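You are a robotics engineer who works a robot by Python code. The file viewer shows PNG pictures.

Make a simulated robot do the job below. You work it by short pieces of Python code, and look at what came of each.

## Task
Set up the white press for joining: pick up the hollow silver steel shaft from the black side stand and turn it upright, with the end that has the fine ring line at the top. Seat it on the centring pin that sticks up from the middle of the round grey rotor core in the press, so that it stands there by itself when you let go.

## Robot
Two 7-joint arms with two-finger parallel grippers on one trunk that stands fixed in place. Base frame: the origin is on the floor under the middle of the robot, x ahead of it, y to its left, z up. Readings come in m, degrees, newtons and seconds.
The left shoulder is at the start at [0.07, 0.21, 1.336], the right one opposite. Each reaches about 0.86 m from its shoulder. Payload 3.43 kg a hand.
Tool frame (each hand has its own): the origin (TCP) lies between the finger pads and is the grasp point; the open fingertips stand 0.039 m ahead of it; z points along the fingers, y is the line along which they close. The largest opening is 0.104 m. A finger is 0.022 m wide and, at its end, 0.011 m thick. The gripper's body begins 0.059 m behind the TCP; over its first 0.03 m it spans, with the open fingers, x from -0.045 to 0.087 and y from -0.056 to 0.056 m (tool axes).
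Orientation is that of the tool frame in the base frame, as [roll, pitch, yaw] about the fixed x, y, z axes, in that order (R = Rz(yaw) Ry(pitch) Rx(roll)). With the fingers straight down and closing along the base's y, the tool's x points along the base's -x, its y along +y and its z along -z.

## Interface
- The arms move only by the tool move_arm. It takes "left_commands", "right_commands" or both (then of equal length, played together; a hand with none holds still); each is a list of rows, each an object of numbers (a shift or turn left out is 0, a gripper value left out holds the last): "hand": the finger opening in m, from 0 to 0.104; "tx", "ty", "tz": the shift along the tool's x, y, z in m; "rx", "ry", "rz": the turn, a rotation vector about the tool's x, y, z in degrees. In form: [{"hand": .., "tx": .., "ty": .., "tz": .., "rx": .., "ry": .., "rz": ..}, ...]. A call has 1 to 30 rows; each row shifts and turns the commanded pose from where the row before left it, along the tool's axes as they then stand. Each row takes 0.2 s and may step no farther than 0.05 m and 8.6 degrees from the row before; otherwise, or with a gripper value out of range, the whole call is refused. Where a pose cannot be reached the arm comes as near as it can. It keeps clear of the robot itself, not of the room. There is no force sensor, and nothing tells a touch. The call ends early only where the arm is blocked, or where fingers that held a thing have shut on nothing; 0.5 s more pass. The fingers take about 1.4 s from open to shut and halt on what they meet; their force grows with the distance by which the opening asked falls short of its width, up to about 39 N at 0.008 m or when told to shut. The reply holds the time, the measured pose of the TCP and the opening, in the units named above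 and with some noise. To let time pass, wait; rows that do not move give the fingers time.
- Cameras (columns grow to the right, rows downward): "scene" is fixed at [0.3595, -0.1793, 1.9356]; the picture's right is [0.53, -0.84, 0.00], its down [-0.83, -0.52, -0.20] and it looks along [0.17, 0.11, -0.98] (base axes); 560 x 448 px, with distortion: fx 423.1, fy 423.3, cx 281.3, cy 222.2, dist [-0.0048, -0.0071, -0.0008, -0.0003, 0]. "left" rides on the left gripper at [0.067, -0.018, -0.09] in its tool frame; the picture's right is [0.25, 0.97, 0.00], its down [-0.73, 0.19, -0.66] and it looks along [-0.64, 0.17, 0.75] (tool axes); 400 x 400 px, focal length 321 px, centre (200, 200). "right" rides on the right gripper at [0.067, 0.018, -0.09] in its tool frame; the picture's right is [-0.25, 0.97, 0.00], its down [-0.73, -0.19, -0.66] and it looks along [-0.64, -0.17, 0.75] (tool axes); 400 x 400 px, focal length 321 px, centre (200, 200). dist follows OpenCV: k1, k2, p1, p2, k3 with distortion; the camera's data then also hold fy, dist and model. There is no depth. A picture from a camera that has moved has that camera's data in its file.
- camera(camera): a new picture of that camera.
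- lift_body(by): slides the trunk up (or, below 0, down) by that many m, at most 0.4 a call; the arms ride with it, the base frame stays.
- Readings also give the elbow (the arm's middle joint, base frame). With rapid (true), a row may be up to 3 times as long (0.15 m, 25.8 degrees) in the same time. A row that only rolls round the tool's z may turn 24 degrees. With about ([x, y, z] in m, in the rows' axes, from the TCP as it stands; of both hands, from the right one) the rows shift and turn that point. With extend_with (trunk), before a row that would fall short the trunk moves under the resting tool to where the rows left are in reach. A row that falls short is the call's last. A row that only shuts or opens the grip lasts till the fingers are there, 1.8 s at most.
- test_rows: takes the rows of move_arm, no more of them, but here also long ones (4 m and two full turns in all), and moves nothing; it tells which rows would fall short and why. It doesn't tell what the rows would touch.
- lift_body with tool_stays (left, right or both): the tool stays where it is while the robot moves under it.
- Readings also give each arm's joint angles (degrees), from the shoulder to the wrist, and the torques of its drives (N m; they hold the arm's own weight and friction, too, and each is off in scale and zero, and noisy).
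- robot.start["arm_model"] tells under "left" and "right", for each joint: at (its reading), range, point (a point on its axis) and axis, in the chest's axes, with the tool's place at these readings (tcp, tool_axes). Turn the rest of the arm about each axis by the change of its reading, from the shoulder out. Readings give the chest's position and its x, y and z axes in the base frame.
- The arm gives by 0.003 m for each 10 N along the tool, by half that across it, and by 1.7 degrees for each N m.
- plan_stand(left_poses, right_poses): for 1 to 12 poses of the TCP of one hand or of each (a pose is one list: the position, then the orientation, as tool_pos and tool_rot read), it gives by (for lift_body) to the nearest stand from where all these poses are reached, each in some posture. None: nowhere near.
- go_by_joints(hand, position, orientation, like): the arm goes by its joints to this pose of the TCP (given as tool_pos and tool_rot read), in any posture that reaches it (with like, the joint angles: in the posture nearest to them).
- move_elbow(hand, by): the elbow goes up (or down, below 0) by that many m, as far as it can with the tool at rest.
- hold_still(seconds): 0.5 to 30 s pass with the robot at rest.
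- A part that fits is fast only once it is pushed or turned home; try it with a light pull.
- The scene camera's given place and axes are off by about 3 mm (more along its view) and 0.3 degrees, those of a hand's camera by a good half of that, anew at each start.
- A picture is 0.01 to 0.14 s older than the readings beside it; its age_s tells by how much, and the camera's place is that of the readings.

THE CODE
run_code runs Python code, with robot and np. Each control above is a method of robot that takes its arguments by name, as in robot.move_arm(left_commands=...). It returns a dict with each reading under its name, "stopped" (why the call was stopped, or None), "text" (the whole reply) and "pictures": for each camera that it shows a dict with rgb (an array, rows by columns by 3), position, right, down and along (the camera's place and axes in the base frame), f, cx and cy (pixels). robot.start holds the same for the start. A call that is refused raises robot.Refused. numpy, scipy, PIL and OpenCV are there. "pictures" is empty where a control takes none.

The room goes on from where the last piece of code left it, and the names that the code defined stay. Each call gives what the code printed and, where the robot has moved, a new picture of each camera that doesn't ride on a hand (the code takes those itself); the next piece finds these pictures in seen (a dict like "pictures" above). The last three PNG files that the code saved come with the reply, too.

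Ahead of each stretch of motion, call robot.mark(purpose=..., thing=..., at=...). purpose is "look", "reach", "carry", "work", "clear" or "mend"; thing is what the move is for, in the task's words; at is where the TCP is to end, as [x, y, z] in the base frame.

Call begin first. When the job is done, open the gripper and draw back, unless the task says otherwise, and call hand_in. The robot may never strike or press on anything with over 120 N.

Request:
begin()

```text
The code runs in /workdir/runs/start0.
t: 0.0
left_tool_pos: [0.5138, 0.0352, 1.3021]
left_tool_rot: [-179.9, 0.0, -180.0]
left_gripper_width: 0.104
left_joint angles: [129.9, 5.7, -108.7, 80.6, -83.7, 41.0, 160.6]
left_joint torques: [19.37, 2.98, 5.86, -4.14, -0.11, 0.06, -0.12]
left_elbow: [0.3494, 0.2144, 1.5596]
right_tool_pos: [0.4965, -0.3729, 1.2995]
right_tool_rot: [180.0, 0.0, -180.0]
right_gripper_width: 0.104
right_joint angles: [-33.9, 142.7, 36.6, 87.6, -80.6, 41.6, 123.2]
right_joint torques: [15.55, 5.92, 3.32, -2.83, -0.13, 0.2, -0.13]
right_elbow: [0.2522, -0.4077, 1.5667]
trunk travel left (down, up): [-0.831, 0.109]
chest position: [0.0053, -0.0011, 1.3362]
chest axes: [[1.0, 0.0, -0.0041], [0.0, 1.0, 0.0014], [0.0041, -0.0014, 1.0]]
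at 0 s; pictures: scene
```

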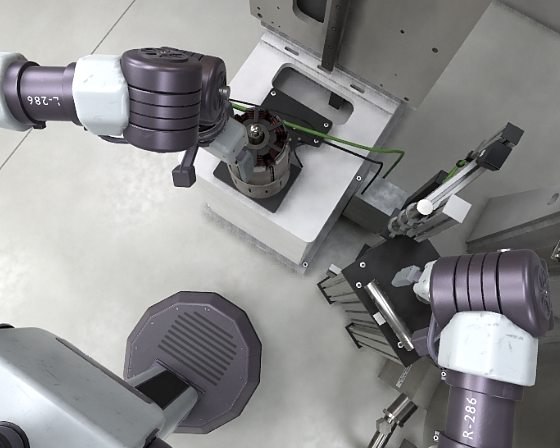

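```python
from PIL import Image
import cv2
print(robot.start.keys())
print(robot.start['arm_model'])
def save(p,name,scale=2,crop=None):
    im=Image.fromarray(np.asarray(p['rgb']).astype(np.uint8))
    if crop: im=im.crop(crop)
    im=im.resize((im.width*scale,im.height*scale),Image.LANCZOS); im.save(name)
P={}
for c in ['scene','left','right']:
    r=robot.camera(camera=c); p=r['pictures'][c]; P[c]=p
    print(c,{k:v for k,v in p.items() if k!='rgb'})
    save(p,c+'.png',2)
```

```text
dict_keys(['stopped', 'text', 't', 'left_tool_pos', 'left_tool_rot', 'left_gripper_width', 'left_joint angles', 'left_joint torques', 'left_elbow', 'right_tool_pos', 'right_tool_rot', 'right_gripper_width', 'right_joint angles', 'right_joint torques', 'right_elbow', 'trunk travel left (down, up)', 'chest position', 'chest axes', 'pictures', 'arm_model'])
{'left': {'at': [129.89, 5.71, -108.65, 80.57, -83.7, 41.04, 160.56], 'range': [[-66.0, 170.0], [-23.0, 147.0], [-147.0, 147.0], [2.0, 144.0], [-84.0, 84.0], [-115.0, 115.0], [-172.0, 172.0]], 'point': [[0.0646, 0.1407, 0.0003], [0.0646, 0.2114, 0.0002], [0.1456, 0.2221, 0.0685], [0.3432, 0.2185, 0.2223], [0.4536, 0.0223, 0.2257], [0.5011, 0.0385, 0.1689], [0.5016, 0.0383, 0.1139]], 'axis': [[0.0, -1.0, 0.0014], [-0.6444, 0.0011, 0.7647], [-0.7609, -0.1004, -0.6411], [0.5862, 0.3171, -0.7455], [-0.705, -0.2536, -0.6623], [-0.3324, 0.9431, -0.0073], [-0.0096, 0.0043, 0.9999]], 'slides': [False, False, False, False, False, False, False], 'tcp': [0.503, 0.0377, -0.0305], 'tool_axes': [[-1.0, 0.0004, -0.0096], [0.0005, 1.0, -0.0043], [0.0096, -0.0043, -0.9999]]}, 'right': {'at': [-33.86, 142.68, 36.65, 87.62, -80.62, 41.6, 123.2], 'range': [[-66.0, 170.0], [-23.0, 147.0], [-147.0, 147.0], [2.0, 144.0], [-84.0, 84.0], [-115.0, 115.0], [-172.0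, 172.0]], 'point': [[0.0646, -0.1369, 0.0007], [0.0646, -0.2076, 0.0008], [0.1115, -0.2721, 0.0714], [0.2473, -0.4082, 0.2319], [0.4572, -0.327, 0.2263], [0.4852, -0.3692, 0.1699], [0.4856, -0.3693, 0.1149]], 'axis': [[0.0, -1.0, 0.0014], [-0.8326, 0.0008, 0.5538], [0.4404, -0.6053, 0.663], [-0.2276, 0.6391, 0.7347], [0.404, -0.6245, 0.6684], [0.837, 0.5472, 0.0053], [0.0077, -0.0022, -1.0]], 'slides': [False, False, False, False, False, False, False], 'tcp': [0.4867, -0.3696, -0.0296], 'tool_axes': [[-1.0, 0.0005, -0.0077], [0.0005, 1.0, -0.0022], [0.0077, -0.0022, -1.0]]}}
scene {'position': array([ 0.3595, -0.1793,  1.9356]), 'right': array([ 0.5348, -0.845 ,  0.    ]), 'down': array([-0.8277, -0.5239, -0.2011]), 'along': array([ 0.1699,  0.1076, -0.9796]), 'f': 423.1, 'cx': 281.3, 'cy': 222.2, 'fy': 423.3, 'dist': array([-0.0048, -0.0071, -0.0008, -0.0003,  0.    ]), 'model': 'radial', 'age_s': 0.094}
left {'position': array([0.4472, 0.0167, 1.3903]), 'right': array([-0.2523,  0.9677, -0.0011]), 'down': array([0.7285, 0.1907, 0.6579]), 'along': array([ 0.6369,  0.1651, -0.753 ]), 'f': 321.0, 'cx': 200.0, 'cy': 200.0, 'age_s': 0.089}
right {'position': array([ 0.4299, -0.3538,  1.3923]), 'right': array([2.539e-01, 9.673e-01, 8.000e-04]), 'down': array([ 0.7294, -0.192 ,  0.6566]), 'along': array([ 0.6352, -0.1661, -0.7542]), 'f': 321.0, 'cx': 200.0, 'cy': 200.0, 'age_s': 0.111}
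at 0 s; pictures: scene.png, left.png, right.png
```

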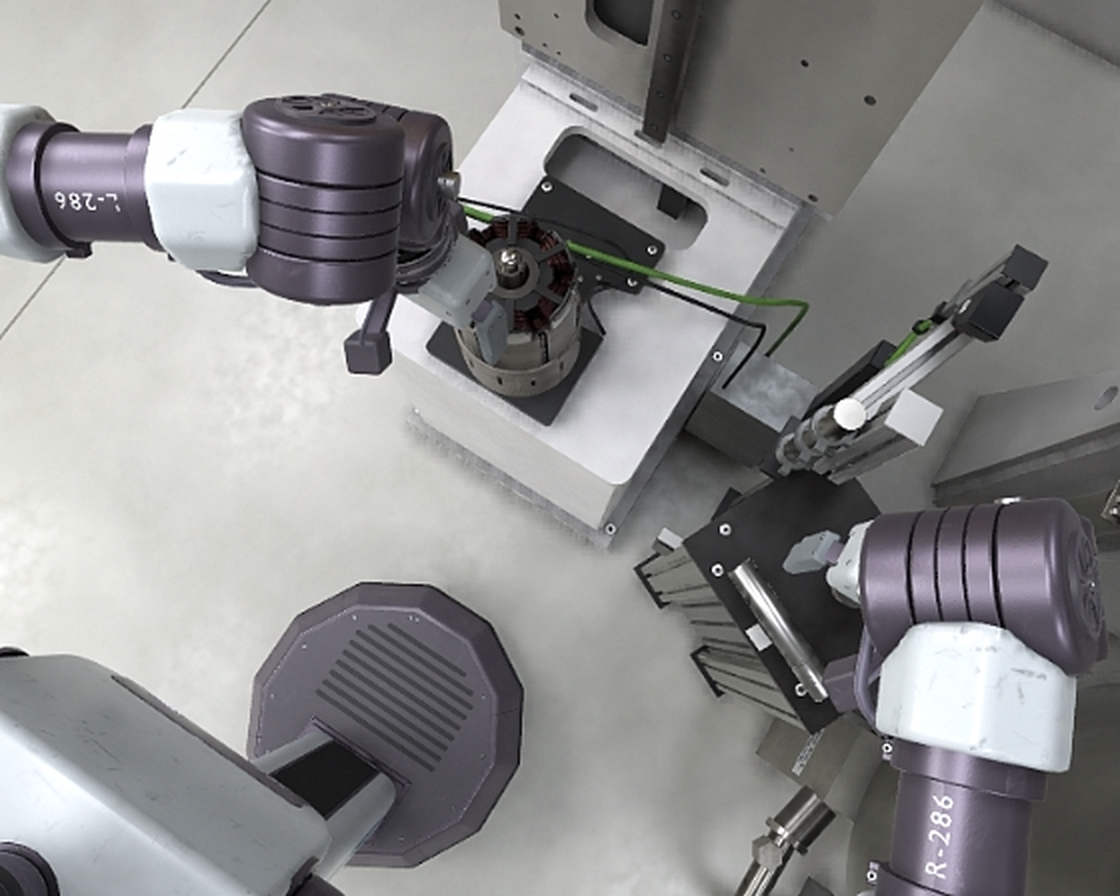

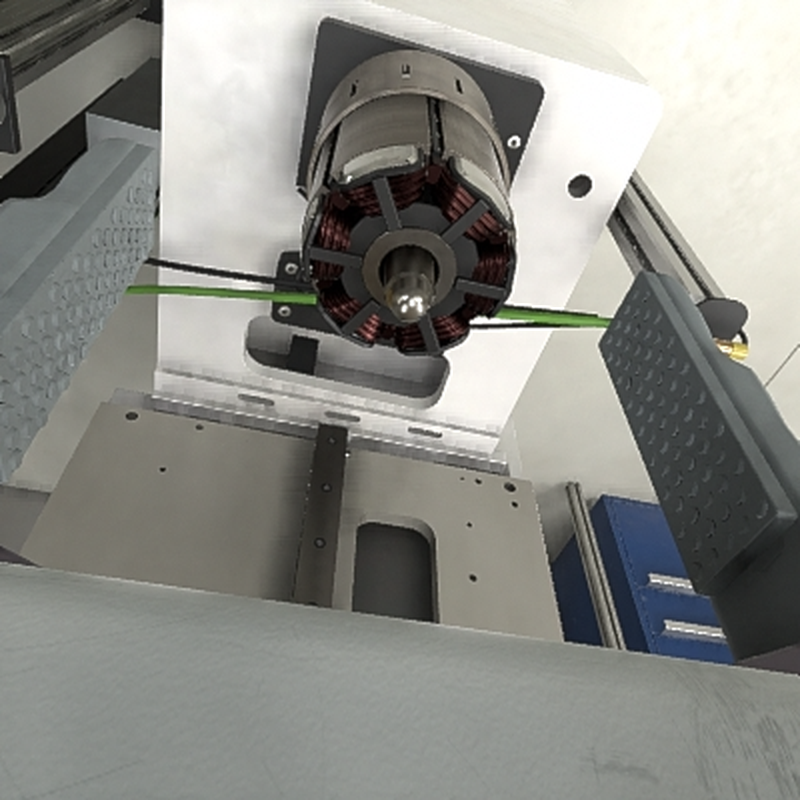

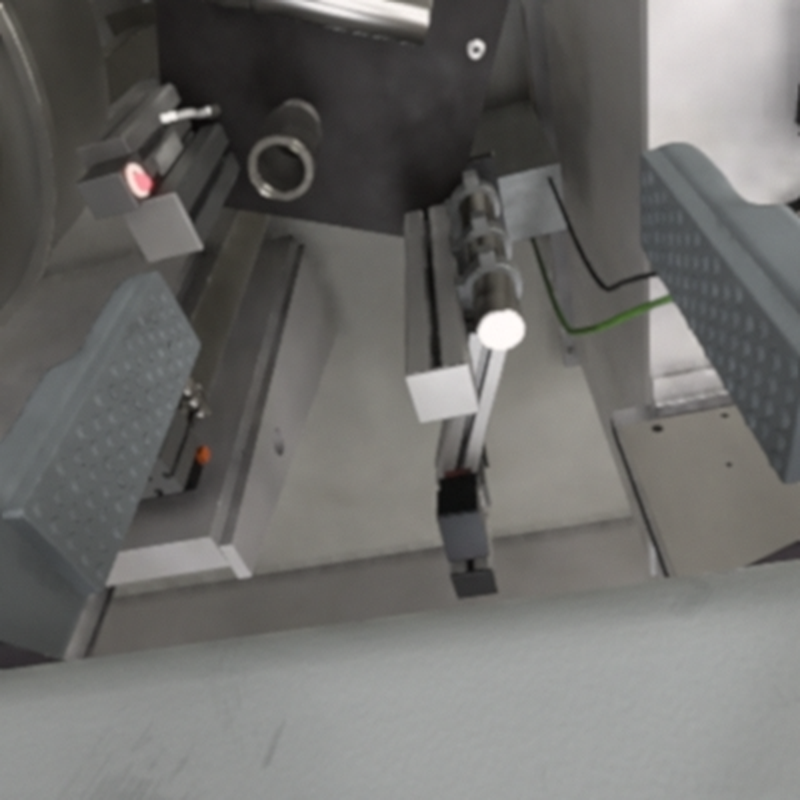

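```python
save(P['scene'],'a.png',8,(335,255,455,375))
save(P['scene'],'b.png',8,(205,90,325,210))
save(P['left'],'c.png',6,(130,10,290,190))
```

```text
at 0 s; pictures: a.png, b.png, c.png
```

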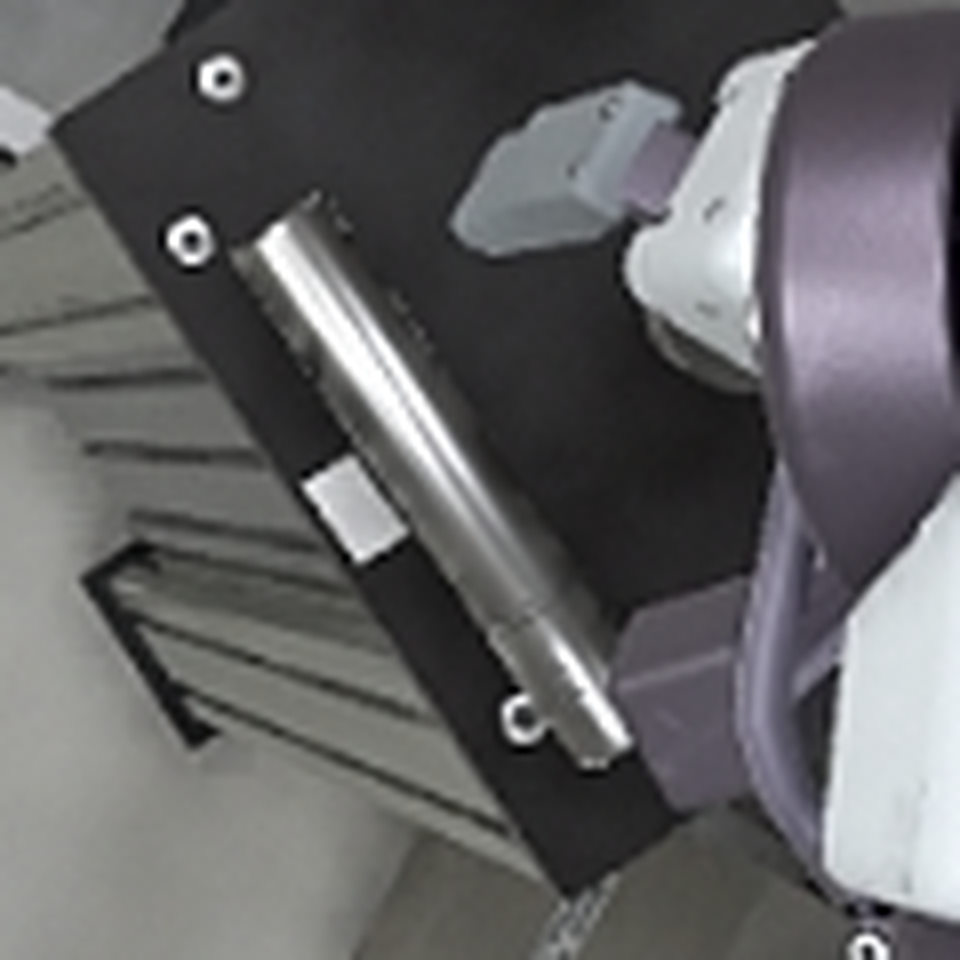

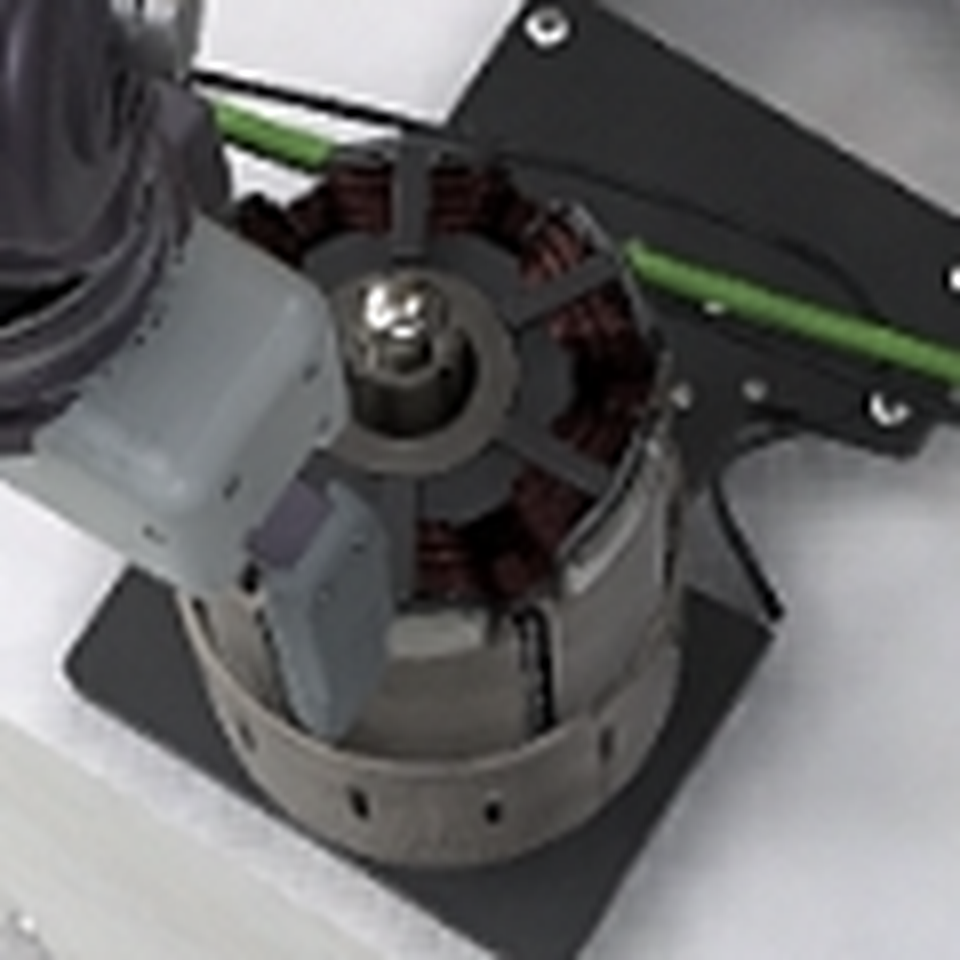

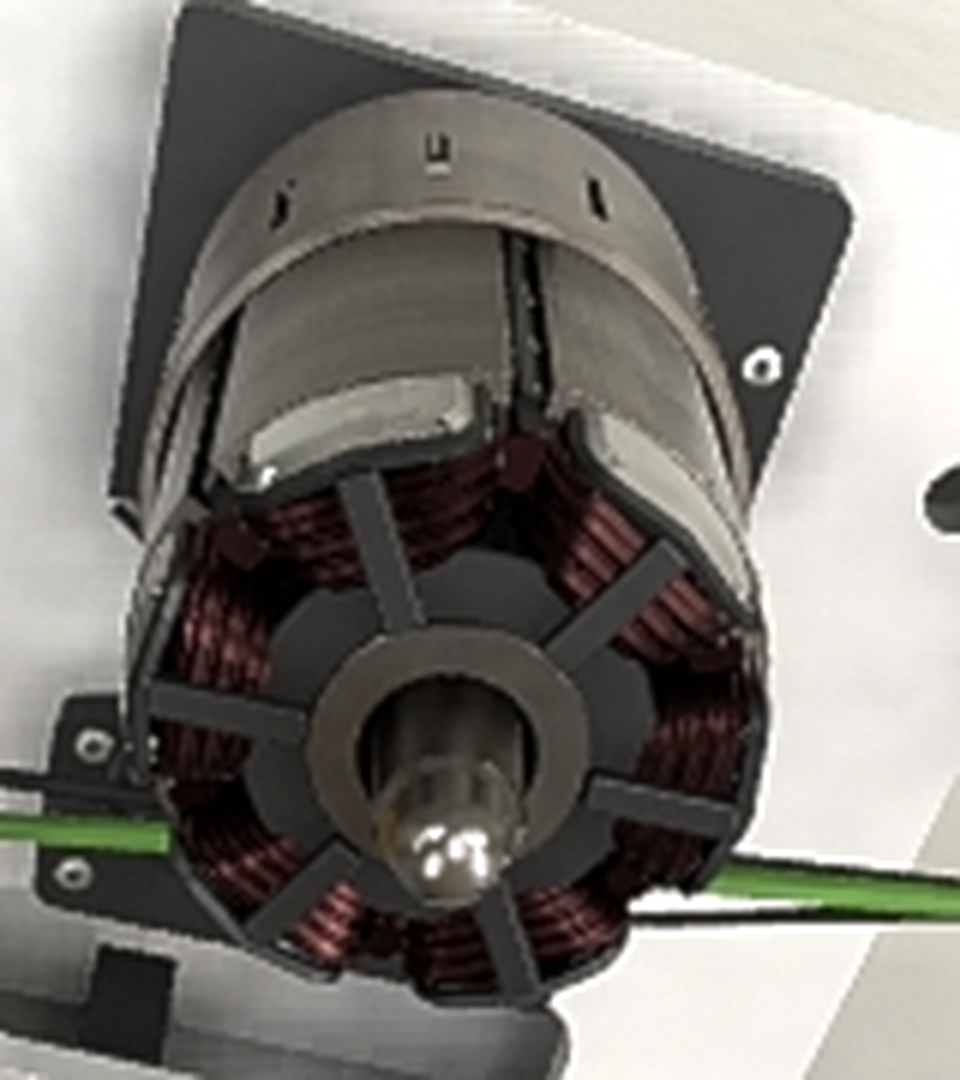

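```python
def ray(p,u,v):
    # u,v: continuous picture coordinates (pixel corner origin)
    fx=p['f']; fy=p.get('fy',fx)
    if 'dist' in p:
        K=np.array([[fx,0,p['cx']],[0,fy,p['cy']],[0,0,1]])
        x,y=cv2.undistortPoints(np.array([[[u,v]]],float),K,np.array(p['dist'],float))[0,0]
    else: x,y=(u-p['cx'])/fx,(v-p['cy'])/fy
    d=x*np.array(p['right'])+y*np.array(p['down'])+np.array(p['along'])
    return np.array(p['position']),d/np.linalg.norm(d)
def proj(p,X):
    X=np.atleast_2d(X)-np.array(p['position'])
    z=X@np.array(p['along']); x=X@np.array(p['right'])/z; y=X@np.array(p['down'])/z
    if 'dist' in p:
        k1,k2,p1,p2,k3=p['dist']; r2=x*x+y*y; g=1+k1*r2+k2*r2**2+k3*r2**3
        x,y=x*g+2*p1*x*y+p2*(r2+2*x*x), y*g+p1*(r2+2*y*y)+2*p2*x*y
    return np.stack([p['f']*x+p['cx'],p.get('fy',p['f'])*y+p['cy']],1)
def tri(*obs):
    A=np.zeros((3,3)); b=np.zeros(3); rs=[ray(*o) for o in obs]
    for o,d in rs:
        M=np.eye(3)-np.outer(d,d); A+=M; b+=M@o
    X=np.linalg.solve(A,b)
    return X,[float(np.linalg.norm(np.cross(X-o,d))) for o,d in rs]
def atz(p,u,v,z):
    o,d=ray(p,u,v); return o+d*(z-o[2])/d[2]
np.set_printoptions(precision=4,suppress=True)
S,L,Rr=P['scene'],P['left'],P['right']
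b=lambda x,y:(S,205+x/8,90+y/8); c=lambda x,y:(L,130+x/6,10+y/6); a=lambda x,y:(S,335+x/8,255+y/8)
print('hub',tri(b(402,372),c(449,750)))
print('tip',tri(b(393,305),c(452,865)))
print('plate corner',tri(b(62,670),c(850,190)))
print('screw', tri(a(222,78),(Rr,238,24.5)))
print('rod top',tri((S,425,207),(Rr,250.5,165)))
print('square',tri((S,457,209),(Rr,222,197)))
save(P['right'],'c.png',5,(70,0,270,130))
```

```text
hub (array([0.6584, 0.0802, 1.0085]), [0.003094372172120279, 0.003094372172120231])
tip (array([0.66  , 0.0808, 1.0521]), [0.0028864966296827045, 0.0028864966296826503])
plate corner (array([0.5465, 0.1435, 0.9182]), [0.0024442373934055886, 0.0024442373934057235])
screw (array([ 0.604 , -0.3179,  0.6566]), [0.002015592415715829, 0.0020155924157156534])
rod top (array([ 0.7505, -0.3468,  0.9443]), [0.003872865856664282, 0.003872865856664222])
square (array([ 0.7634, -0.4016,  0.9978]), [0.003154238872729338, 0.003154238872729452])
at 0 s; pictures: c.png
```

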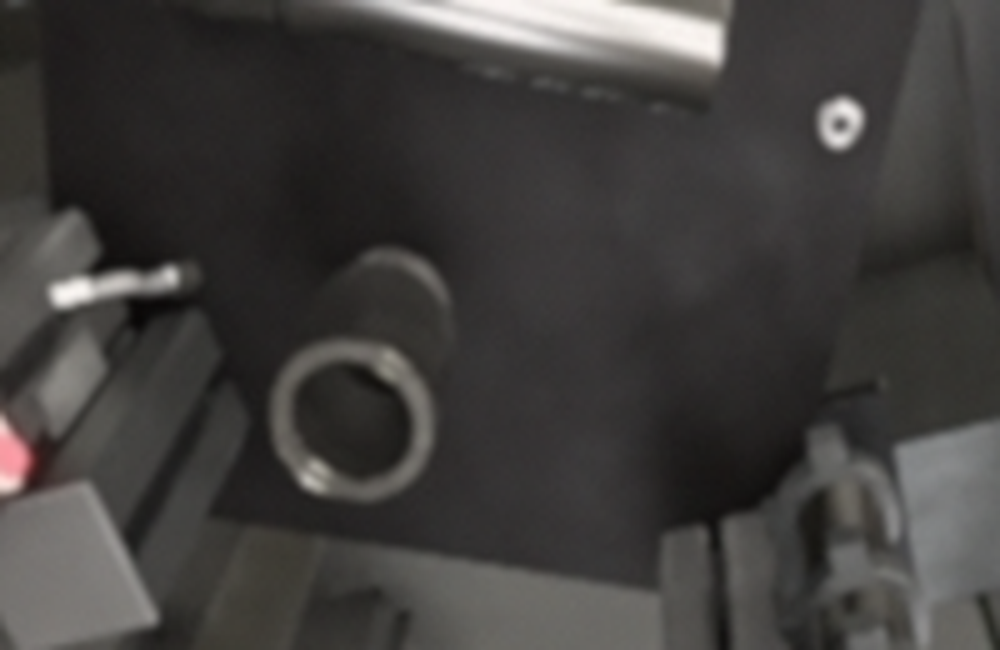

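```python
def avg(cam,n=6):
    ps=[robot.camera(camera=cam)['pictures'][cam] for _ in range(n)]
    q=dict(ps[-1]); q['rgb']=np.mean([np.asarray(p['rgb'],float) for p in ps],0)
    for k in ['position','right','down','along']: q[k]=np.mean([p[k] for p in ps],0)
    return q
def saveg(p,name,scale,crop,g=0.6):
    q=dict(p); q['rgb']=255*(np.asarray(p['rgb'],float)/255)**g; save(q,name,scale,crop)
S0,L0,R0=avg('scene'),avg('left'),avg('right')
print(L0['position'],R0['position'])
saveg(S0,'a.png',10,(345,265,435,365))
saveg(R0,'c.png',6,(70,0,250,110))
for z in (0.66,0.70,0.74):
    e1=atz(*a(275,220),z); e2=atz(*a(610,755),z); print(z,e1,e2,np.linalg.norm(e1-e2),np.degrees(np.arctan2(*(e1-e2)[[1,0]])))
print('end',tri(a(318,195),(Rr,70+712/5,105/5)))
print('box',tri((S,497,157),(Rr,232,267)), tri((S,513,133),(Rr,237,291)))
```

```text
[0.4472 0.0167 1.3903] [ 0.4299 -0.3538  1.3923]
0.66 [ 0.5661 -0.3604  0.66  ] [ 0.464  -0.5597  0.66  ] 0.22392557042871697 62.891030679064436
0.7 [ 0.5596 -0.3547  0.7   ] [ 0.4608 -0.5478  0.7   ] 0.21690375887560576 62.891030679064436
0.74 [ 0.5531 -0.349   0.74  ] [ 0.4575 -0.5359  0.74  ] 0.20988194732249454 62.891030679064436
end (array([ 0.5811, -0.3673,  0.6762]), [0.0011741537589973002, 0.001174153758997356])
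box (array([ 0.9051, -0.4149,  1.0303]), [0.003259186796618571, 0.0032591867966185583]) (array([ 0.9719, -0.4184,  1.0378]), [0.0034454341046306273, 0.0034454341046306052])
at 0 s; pictures: a.png, c.png
```

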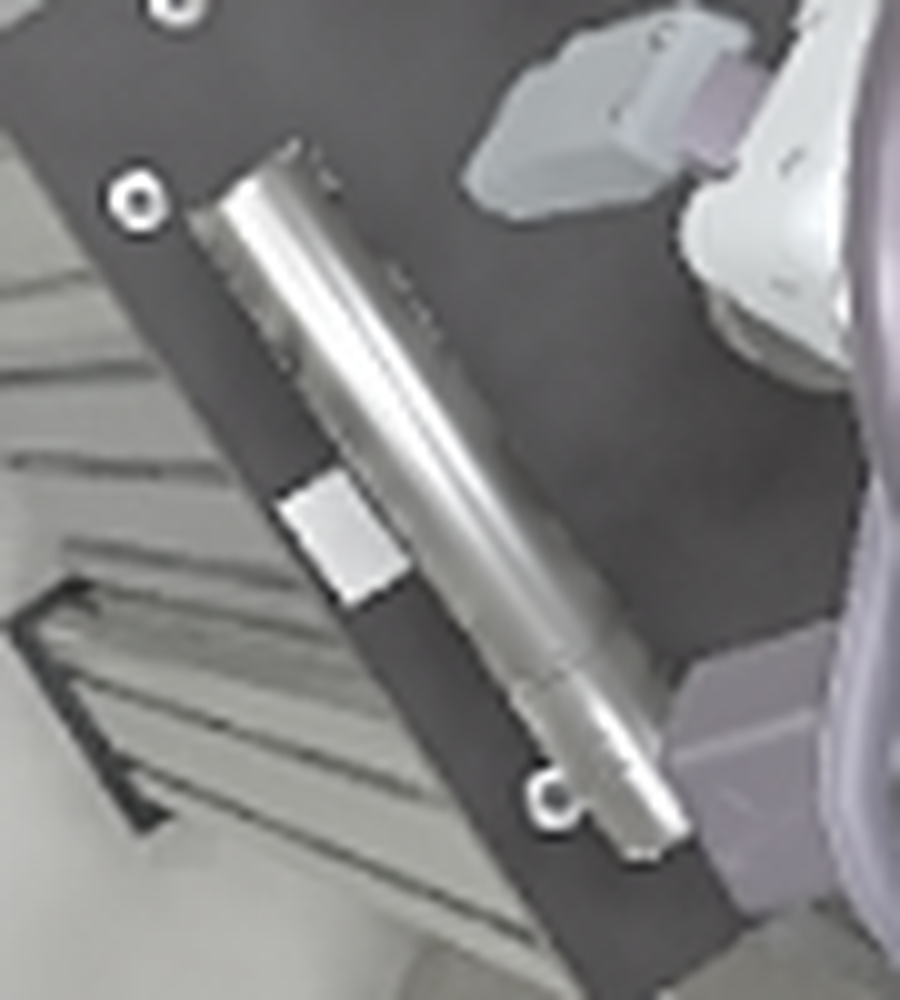

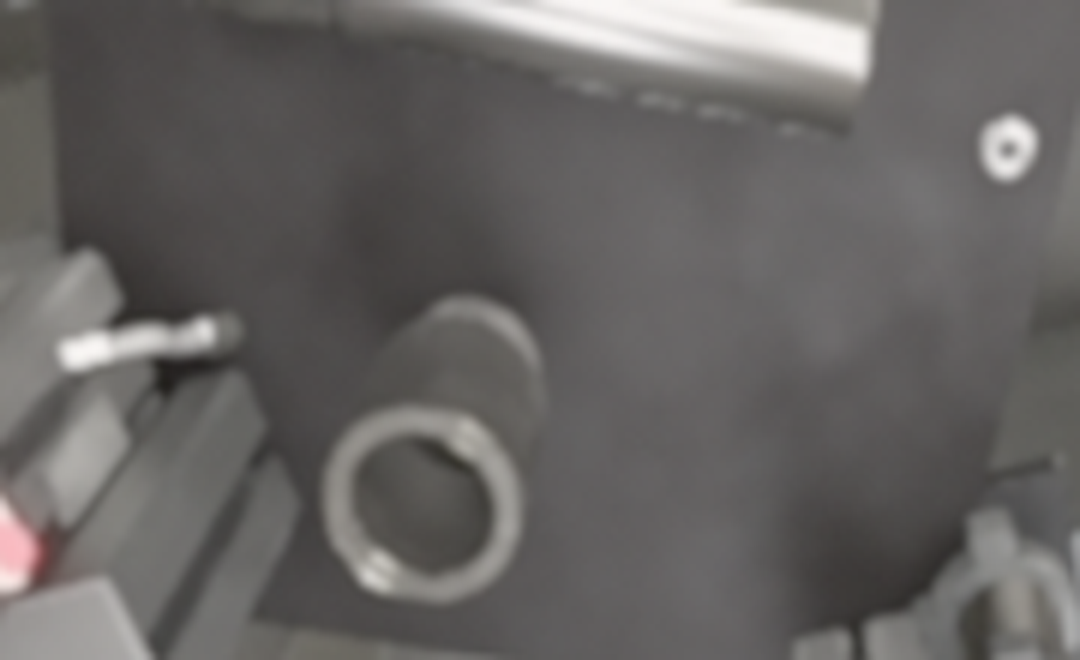

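```python
from scipy.spatial.transform import Rotation as Ro, Slerp
def eul(R): return Ro.from_matrix(R).as_euler('xyz',degrees=True)
def mat(e): return Ro.from_euler('xyz',e,degrees=True).as_matrix()
def frame(x,z):
    z=np.array(z,float); z/=np.linalg.norm(z); x=np.array(x,float); x-=z*(x@z); x/=np.linalg.norm(x)
    return np.stack([x,np.cross(z,x),z],1)
def hd(deg): return np.array([np.cos(np.radians(deg)),np.sin(np.radians(deg)),0])
Rg=frame(-hd(63),[0,0,-1]); pg=np.array([0.515,-0.455,0.69])
print(robot.plan_stand(right_poses=[list(pg)+list(eul(Rg))])['text'])
for yaw in (20,35,50,63,80):
    Rp=frame([0,0,1],hd(yaw)); 
    print(yaw,robot.plan_stand(right_poses=[list(pg)+list(eul(Rg)),[0.66,0.08,1.15]+list(eul(Rp)),[0.66,0.08,1.22]+list(eul(Rp))])['text'])
for z in (0.8,0.9,0.95,1.0): print(z,atz(Rr,82,113,z),atz(Rr,69,90,z),atz(Rr,141,84,z),atz(Rr,108,55,z))
AM=robot.start['arm_model']['right']
def fk(q,AM=AM):
    R=np.eye(3); t=np.zeros(3); pts=[]
    for i in range(7):
        ax=np.array(AM['axis'][i]); ax/=np.linalg.norm(ax); p=np.array(AM['point'][i])
        pts.append(R@p+t)
        Ri=Ro.from_rotvec(ax*np.radians(q[i]-AM['at'][i])).as_matrix()
        t=R@(p-Ri@p)+t; R=R@Ri
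    return R@np.array(AM['tcp'])+t,R@np.array(AM['tool_axes']).T,np.array(pts)
print(fk(robot.start['right_joint angles']))
```

```text
by: -0.3
solution.py:74: UserWarning: Gimbal lock detected. Setting third angle to zero since it is not possible to uniquely determine all angles.
20 by: None
35 by: -0.5
50 by: -0.4
63 by: -0.3
80 by: -0.2
0.8 [ 0.6485 -0.6521  0.8   ] [ 0.6002 -0.6532  0.8   ] [ 0.624  -0.5178  0.8   ] [ 0.5612 -0.5548  0.8   ]
0.9 [ 0.6116 -0.6018  0.9   ] [ 0.5714 -0.6026  0.9   ] [ 0.5912 -0.4901  0.9   ] [ 0.539  -0.5208  0.9   ]
0.95 [ 0.5932 -0.5766  0.95  ] [ 0.5571 -0.5773  0.95  ] [ 0.5748 -0.4762  0.95  ] [ 0.5279 -0.5039  0.95  ]
1.0 [ 0.5747 -0.5514  1.    ] [ 0.5427 -0.5521  1.    ] [ 0.5585 -0.4624  1.    ] [ 0.5169 -0.4869  1.    ]
(array([ 0.4867, -0.3698, -0.03  ]), array([[-1.    ,  0.0009,  0.0069],
       [ 0.0009,  1.    , -0.0027],
       [-0.0069, -0.0027, -1.    ]]), array([[ 0.0646, -0.1369,  0.0007],
       [ 0.0646, -0.2076,  0.0008],
       [ 0.1116, -0.2721,  0.0714],
       [ 0.2475, -0.4081,  0.2318],
       [ 0.4575, -0.3271,  0.226 ],
       [ 0.4854, -0.3693,  0.1695],
       [ 0.4857, -0.3694,  0.1145]]))
at 0 s; pictures: scene
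```

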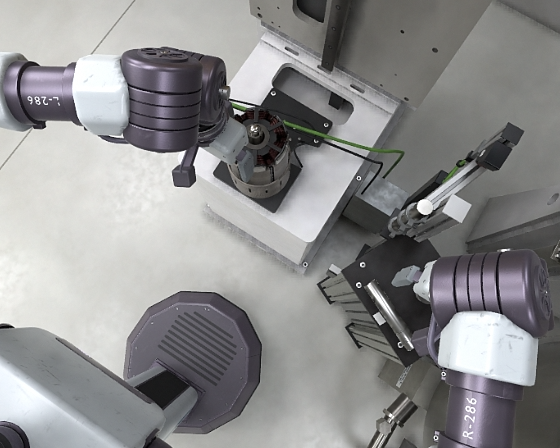

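```python
import warnings; warnings.filterwarnings('ignore')
from scipy.optimize import least_squares, minimize
rng=np.array(AM['range']); CH=np.array(robot.start['chest position']); CA=np.array(robot.start['chest axes']).T
AX=[np.array(x)/np.linalg.norm(x) for x in AM['axis']]; PT=np.array(AM['point'])
KK=[np.array([[0,-a_[2],a_[1]],[a_[2],0,-a_[0]],[-a_[1],a_[0],0]]) for a_ in AX]; K2=[k@k for k in KK]
TA=np.array(AM['tool_axes']).T; TC=np.array(AM['tcp']); AT=np.array(AM['at'])
def fkb(q,dz):
    R=np.eye(3); t=np.zeros(3); pts=[]; th=np.radians(np.array(q)-AT)
    for i in range(7):
        pts.append(R@PT[i]+t); Ri=np.eye(3)+np.sin(th[i])*KK[i]+(1-np.cos(th[i]))*K2[i]
        t=R@(PT[i]-Ri@PT[i])+t; R=R@Ri
    o=CH+[0,0,dz]
    return CA@(R@TC+t)+o,CA@R@TA,np.array(pts)@CA.T+o
def ik(p,R,dz,q0,w=0.01):
    mid=rng.mean(1); half=(rng[:,1]-rng[:,0])/2
    def f(q):
        pp,RR,_=fkb(q,dz)
        return np.r_[(pp-p)*5,Ro.from_matrix(RR@R.T).as_rotvec(),w*((q-mid)/half)**5]
    s=least_squares(f,np.clip(q0,rng[:,0]+.1,rng[:,1]-.1),bounds=(rng[:,0],rng[:,1]),max_nfev=60)
    return s.x,np.linalg.norm(s.fun[:6]),np.min(np.minimum(s.x-rng[:,0],rng[:,1]-s.x))
q0=np.array(robot.start['right_joint angles'])
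def lean(R,deg): return R@Ro.from_euler('y',-deg,degrees=True).as_matrix()
np.set_printoptions(precision=3,suppress=True,linewidth=150)
for th in (0,15,30):
  for dz in (-0.15,-0.2,-0.25,-0.3):
    q,e,m=ik(pg,lean(Rg,th),dz,q0); print('grasp',th,dz,q.round(),round(e,3),round(m),fkb(q,dz)[2][3])
for th in (0,15,30):
  for dz in (0,-0.15,-0.25):
    for yaw in (45,63,80):
      q,e,m=ik(np.array([.66,.08,1.16]),lean(frame([0,0,1],hd(yaw)),th),dz,q0); print('seat',th,dz,yaw,q.round(),round(e,3),round(m),fkb(q,dz)[2][3])
```

```text
grasp 0 -0.15 [-66. 138.  -0.  96.  -9.   6.  75.] 0.583 0 [ 0.323 -0.446  1.266]
grasp 0 -0.2 [-66. 141.  -1.  93. -10.  10.  78.] 0.367 0 [ 0.336 -0.43   1.222]
grasp 0 -0.25 [-66. 145.  -1.  88. -11.  18.  80.] 0.163 0 [ 0.347 -0.413  1.177]
grasp 0 -0.3 [-66. 142.  10.  82. -27.  26.  72.] 0.001 0 [ 0.34  -0.425  1.124]
grasp 15 -0.15 [-66. 132.  -0.  94.  -2.   9.  71.] 0.568 0 [ 0.298 -0.474  1.255]
grasp 15 -0.2 [-66. 134.  -0.  91.  -2.  14.  74.] 0.352 0 [ 0.308 -0.464  1.209]
grasp 15 -0.25 [-66. 136.  -0.  86.  -1.  22.  76.] 0.15 0 [ 0.317 -0.454  1.163]
grasp 15 -0.3 [-65. 133.   9.  81. -14.  30.  70.] 0.0 1 [ 0.305 -0.465  1.114]
grasp 30 -0.15 [-66. 125.   0.  93.   5.  13.  68.] 0.6 0 [ 0.27  -0.499  1.242]
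grasp 30 -0.2 [-66. 127.   1.  90.   6.  18.  70.] 0.392 0 [ 0.277 -0.493  1.195]
grasp 30 -0.25 [-66. 128.   1.  85.   7.  26.  73.] 0.198 0 [ 0.281 -0.489  1.147]
grasp 30 -0.3 [-66. 128.   2.  79.   9.  36.  75.] 0.024 0 [ 0.284 -0.487  1.099]
seat 0 0 45 [-66. 147.  65.  52. -84.  88. 172.] 2.067 0 [ 0.361 -0.379  1.452]
seat 0 0 63 [-66. 147.  65.  56. -84.  88. 172.] 1.919 0 [ 0.361 -0.379  1.452]
seat 0 0 80 [-66. 147.  66.  61. -77.  84. 172.] 1.805 0 [ 0.361 -0.379  1.452]
seat 0 -0.15 45 [-66. 147.  79.  47. -84.  83. 172.] 1.834 0 [ 0.359 -0.377  1.309]
seat 0 -0.15 63 [-66. 147.  76.  51. -84.  87. 172.] 1.68 0 [ 0.36  -0.377  1.307]
seat 0 -0.15 80 [-66. 147.  75.  54. -84.  89. 172.] 1.563 0 [ 0.36  -0.378  1.307]
seat 0 -0.25 45 [-66. 147.  91.  43. -84.  76. 172.] 1.756 0 [ 0.357 -0.377  1.215]
seat 0 -0.25 63 [-66. 147.  87.  47. -84.  83. 172.] 1.61 0 [ 0.358 -0.377  1.213]
seat 0 -0.25 80 [-66. 147.  84.  51. -84.  87. 172.] 1.501 0 [ 0.358 -0.377  1.211]
seat 15 0 45 [-66. 147.  66.  52. -84.  82. 172.] 2.048 0 [ 0.361 -0.379  1.453]
seat 15 0 63 [-66. 147.  67.  56. -84.  81. 172.] 1.889 0 [ 0.361 -0.379  1.453]
seat 15 0 80 [-66. 147.  69.  62. -75.  75. 172.] 1.761 0 [ 0.361 -0.378  1.454]
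seat 15 -0.15 45 [-66. 147.  80.  47. -84.  77. 172.] 1.836 0 [ 0.359 -0.377  1.309]
seat 15 -0.15 63 [-66. 147.  79.  51. -84.  79. 172.] 1.67 0 [ 0.359 -0.377  1.309]
seat 15 -0.15 80 [-66. 147.  79.  55. -84.  80. 172.] 1.542 0 [ 0.359 -0.377  1.309]
seat 15 -0.25 45 [-66. 147.  93.  44. -84.  70. 172.] 1.775 0 [ 0.356 -0.377  1.216]
seat 15 -0.25 63 [-66. 147.  90.  48. -84.  74. 172.] 1.616 0 [ 0.357 -0.377  1.214]
seat 15 -0.25 80 [-66. 147.  88.  51. -84.  77. 172.] 1.493 0 [ 0.357 -0.377  1.213]
seat 30 0 45 [-66. 147.  68.  53. -84.  76. 172.] 2.049 0 [ 0.361 -0.379  1.453]
seat 30 0 63 [-66. 147.  69.  57. -84.  74. 172.] 1.881 0 [ 0.36  -0.378  1.454]
seat 30 0 80 [-66. 147.  71.  64. -73.  67. 172.] 1.738 0 [ 0.36  -0.378  1.455]
seat 30 -0.15 45 [-66. 147.  82.  48. -84.  71. 172.] 1.861 0 [ 0.359 -0.377  1.31 ]
seat 30 -0.15 63 [-66. 147.  82.  52. -84.  71. 172.] 1.684 0 [ 0.359 -0.377  1.31 ]
seat 30 -0.15 80 [-66. 147.  82.  56. -84.  70. 172.] 1.543 0 [ 0.359 -0.377  1.31 ]
seat 30 -0.25 45 [-66. 147.  94.  45. -84.  64. 172.] 1.815 0 [ 0.356 -0.377  1.216]
seat 30 -0.25 63 [-66. 147.  92.  49. -84.  66. 172.] 1.644 0 [ 0.357 -0.377  1.215]
seat 30 -0.25 80 [-66. 147.  92.  53. -84.  67. 172.] 1.509 0 [ 0.357 -0.377  1.215]
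at 0 s; pictures: none, as the robot has not moved
```

```python
import time
rs=np.random.RandomState(0)
def ikall(p,R,dz,n=8):
    out=[]
    for s in [np.array([40,40,-20,60,0,0,0.])]+[rs.uniform(rng[:,0],rng[:,1]) for _ in range(n)]:
        q,e,m=ik(p,R,dz,s)
        if e<0.01 and all(np.abs(q-o[0]).max()>25 for o in out): out.append((q,m))
    return out
t0=time.time()
for th in (0,25):
  for dz in (-0.1,-0.2,-0.3):
    for q,m in ikall(pg,lean(Rg,th),dz,4): print('grasp',th,dz,q.round(),round(m),fkb(q,dz)[2][3])
for th in (0,25):
  for dz in (0,-0.2):
    for yaw in (45,63,80):
      for q,m in ikall(np.array([.66,.08,1.16]),lean(frame([0,0,1],hd(yaw)),th),dz,4): print('seat',th,dz,yaw,q.round(),round(m),fkb(q,dz)[2][3])
print(time.time()-t0)
```

```text
grasp 0 -0.1 [ 60.  37. -97.  33. -56.   7.  26.] 28 [ 0.33  -0.399  1.084]
grasp 0 -0.1 [ 66.  16. 125.  34.  55.   8. 148.] 22 [ 0.37  -0.328  1.086]
grasp 0 -0.2 [  76.   49. -106.   61.  -62.    5.   41.] 22 [ 0.313 -0.46   1.067]
grasp 0 -0.2 [ 81.   8. 119.  61.  61.   5. 135.] 23 [ 0.412 -0.282  1.069]
grasp 0 -0.2 [  28.   14.   26.   72.   -3. -104.  -90.] 11 [ 0.255 -0.31   0.849]
grasp 0 -0.3 [  95.   54. -118.   74.  -68.    9.   48.] 16 [ 0.302 -0.479  1.043]
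grasp 0 -0.3 [-66. 142.  10.  82. -27.  26.  72.] 0 [ 0.34  -0.425  1.124]
grasp 25 -0.1 [  56.   42. -100.   28.  -39.   38.   26.] 26 [ 0.3   -0.425  1.072]
grasp 25 -0.1 [ 35.  23.  53.  31. -36. -78. -81.] 29 [ 0.266 -0.367  0.985]
grasp 25 -0.2 [ 64.  58. -91.  57. -52.  23.  29.] 32 [ 0.262 -0.494  1.044]
grasp 25 -0.2 [ 78.  27. 133.  44.  75.   2. 129.] 9 [ 0.366 -0.389  1.053]
grasp 25 -0.2 [  39.   11.   65.   62.  -34. -107.  -87.] 8 [ 0.295 -0.303  0.876]
grasp 25 -0.3 [  83.   66. -100.   71.  -58.   23.   37.] 26 [ 0.242 -0.52   1.009]
grasp 25 -0.3 [ 98.  26. 134.  67.  71.  15. 116.] 13 [ 0.38  -0.382  1.061]
grasp 25 -0.3 [-66. 130.   5.  79.   1.  35.  73.] 0 [ 0.292 -0.48   1.102]
seat 0 0 45 [  65.   23.  -89.   90.   17.  -18. -114.] 46 [ 0.378 -0.321  1.196]
seat 0 0 63 [  68.   24.  -87.   80.    7.    9. -109.] 47 [ 0.381 -0.326  1.209]
seat 0 0 80 [  71.   20.  -88.   63.    2.   37. -107.] 43 [ 0.397 -0.299  1.227]
seat 0 0 80 [ 64. -19.  85.  28. -83. -81. 150.] 1 [ 0.381 -0.119  1.188]
seat 0 0 80 [ 60.  -7.  25.  26. -84. -24. 171.] 0 [ 0.39  -0.179  1.182]
seat 0 -0.2 45 [ 84.  25. -74.  99. -12. -28. -94.] 45 [ 0.403 -0.332  1.107]
seat 0 -0.2 63 [ 85.  26. -74.  88. -13.   1. -95.] 49 [ 0.4   -0.34   1.113]
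seat 0 -0.2 80 [ 88.  23. -78.  72. -13.  30. -96.] 46 [ 0.408 -0.32   1.129]
seat 25 0 45 [ 74.  21. -76.  91. -29. -28. -95.] 44 [ 0.4   -0.31   1.247]
seat 25 0 63 [  78.   22.  -81.   81.  -28.   -1. -102.] 45 [ 0.404 -0.316  1.272]
seat 25 0 80 [  84.   18.  -90.   66.  -27.   27. -110.] 41 [ 0.415 -0.292  1.3  ]
seat 25 -0.2 45 [103.  20. -80.  88. -45. -15. -69.] 39 [ 0.404 -0.3    1.22 ]
seat 25 -0.2 63 [101.  21. -78.  78. -42.   8. -86.] 42 [ 0.406 -0.306  1.207]
seat 25 -0.2 80 [103.  17. -85.  62. -39.  34. -99.] 40 [ 0.409 -0.282  1.22 ]
4.534596920013428
at 0 s; pictures: none, as the robot has not moved
```

```python
CAMP=np.array([0.067,0.018,-0.09])
Rs=mat(robot.start['right_tool_rot']); CR={k:Rs.T@R0[k] for k in ('right','down','along')}
def fakecam(p,R):
    d={k:R@v for k,v in CR.items()}; d.update(position=p+R@CAMP,f=321,cx=200,cy=200); return d
E1=np.array([.563,-.357,.68]); E2=np.array([.462,-.554,.68])
for pos,yaw in (((.46,-.42,1.15),15),((.45,-.45,1.15),20),((.44,-.46,1.15),25),((.44,-.48,1.15),30)):
    pos=np.array(pos); R=frame(-hd(yaw),[0,0,-1])
    print(pos,yaw,proj(fakecam(pos,R),[E1,E2]).round().ravel(),proj(fakecam(pos-[0,0,.15],R),[E1,E2,[.6,-.59,.92]]).round().ravel())
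    q,e,m=ik(pos,R,0,np.array([85,55,-100,80,-65,20,90.])); print(q.round(),e,m)
    for s in np.linspace(0,1,6):
        pp,RR,pts=fkb(q0+(q-q0)*s,0); print('   ',pp,RR[:,2],pts[3])
```

```text
[ 0.46 -0.42  1.15] 15 [237.  58. 108. -15.] [247.  94.  78.   5.  -7. 255.]
[ 131.   57. -136.  100.  -77.   19.  112.] 0.00011306811172385461 7.343130541102894
    [ 0.492 -0.371  1.304] [ 0.003 -0.001 -1.   ] [ 0.254 -0.41   1.566]
    [ 0.373 -0.552  1.306] [ 0.153  0.039 -0.987] [ 0.103 -0.497  1.543]
    [ 0.311 -0.574  1.182] [ 0.202  0.276 -0.94 ] [ 0.04  -0.551  1.432]
    [ 0.355 -0.483  1.083] [ 0.119  0.476 -0.871] [ 0.094 -0.564  1.338]
    [ 0.42  -0.399  1.077] [-0.021  0.397 -0.917] [ 0.196 -0.542  1.348]
    [ 0.46 -0.42  1.15] [ 0.  0. -1.] [ 0.244 -0.494  1.46 ]
[ 0.45 -0.45  1.15] 20 [248.  69. 128. -14.] [260. 107. 105.   6.  12. 253.]
[ 133.   60. -138.   98.  -78.   19.  101.] 0.00013686699722394172 5.675543674525812
    [ 0.492 -0.371  1.304] [ 0.003 -0.001 -1.   ] [ 0.254 -0.41   1.566]
    [ 0.371 -0.556  1.311] [ 0.155  0.025 -0.988] [ 0.102 -0.495  1.546]
    [ 0.303 -0.585  1.188] [ 0.205  0.253 -0.946] [ 0.035 -0.549  1.437]
    [ 0.344 -0.502  1.085] [ 0.129  0.453 -0.882] [ 0.083 -0.565  1.343]
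    [ 0.41  -0.425  1.076] [-0.008  0.384 -0.924] [ 0.182 -0.547  1.349]
    [ 0.45 -0.45  1.15] [ 0.  0. -1.] [ 0.228 -0.506  1.454]
[ 0.44 -0.46  1.15] 25 [245.  79. 134. -12.] [257. 120. 113.   9.   7. 252.]
[ 135.   62. -139.   99.  -79.   18.   95.] 0.0001515556544273685 4.713016550325307
    [ 0.492 -0.371  1.304] [ 0.003 -0.001 -1.   ] [ 0.254 -0.41   1.566]
    [ 0.369 -0.556  1.314] [ 0.154  0.016 -0.988] [ 0.101 -0.494  1.548]
    [ 0.298 -0.588  1.192] [ 0.204  0.239 -0.949] [ 0.031 -0.548  1.44 ]
    [ 0.337 -0.508  1.088] [ 0.131  0.44  -0.888] [ 0.077 -0.565  1.346]
    [ 0.403 -0.434  1.077] [-0.002  0.375 -0.927] [ 0.172 -0.55   1.349]
    [ 0.44 -0.46  1.15] [ 0.  0. -1.] [ 0.217 -0.512  1.451]
[ 0.44 -0.48  1.15] 30 [248.  86. 147. -15.] [260. 127. 130.   6.  13. 244.]
[ 135.   63. -140.   95.  -80.   18.   85.] 0.00016659540918024984 3.9769711434983748
    [ 0.492 -0.371  1.304] [ 0.003 -0.001 -1.   ] [ 0.254 -0.41   1.566]
    [ 0.369 -0.56   1.316] [ 0.158  0.011 -0.987] [ 0.1   -0.493  1.549]
    [ 0.295 -0.596  1.194] [ 0.209  0.231 -0.95 ] [ 0.03  -0.547  1.441]
    [ 0.333 -0.521  1.087] [ 0.139  0.432 -0.891] [ 0.074 -0.565  1.346]
    [ 0.401 -0.451  1.074] [ 0.005  0.371 -0.929] [ 0.168 -0.551  1.349]
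    [ 0.44 -0.48  1.15] [ 0.  0. -1.] [ 0.214 -0.515  1.449]
at 0 s; pictures: none, as the robot has not moved
```

```python
saveg(S0,'a.png',6,(300,290,480,448),0.8)
saveg(S0,'b.png',5,(360,100,560,300),0.7)
saveg(R0,'c.png',5,(0,0,180,200),0.7)
```

```text
at 0 s; pictures: a.png, b.png, c.png
```

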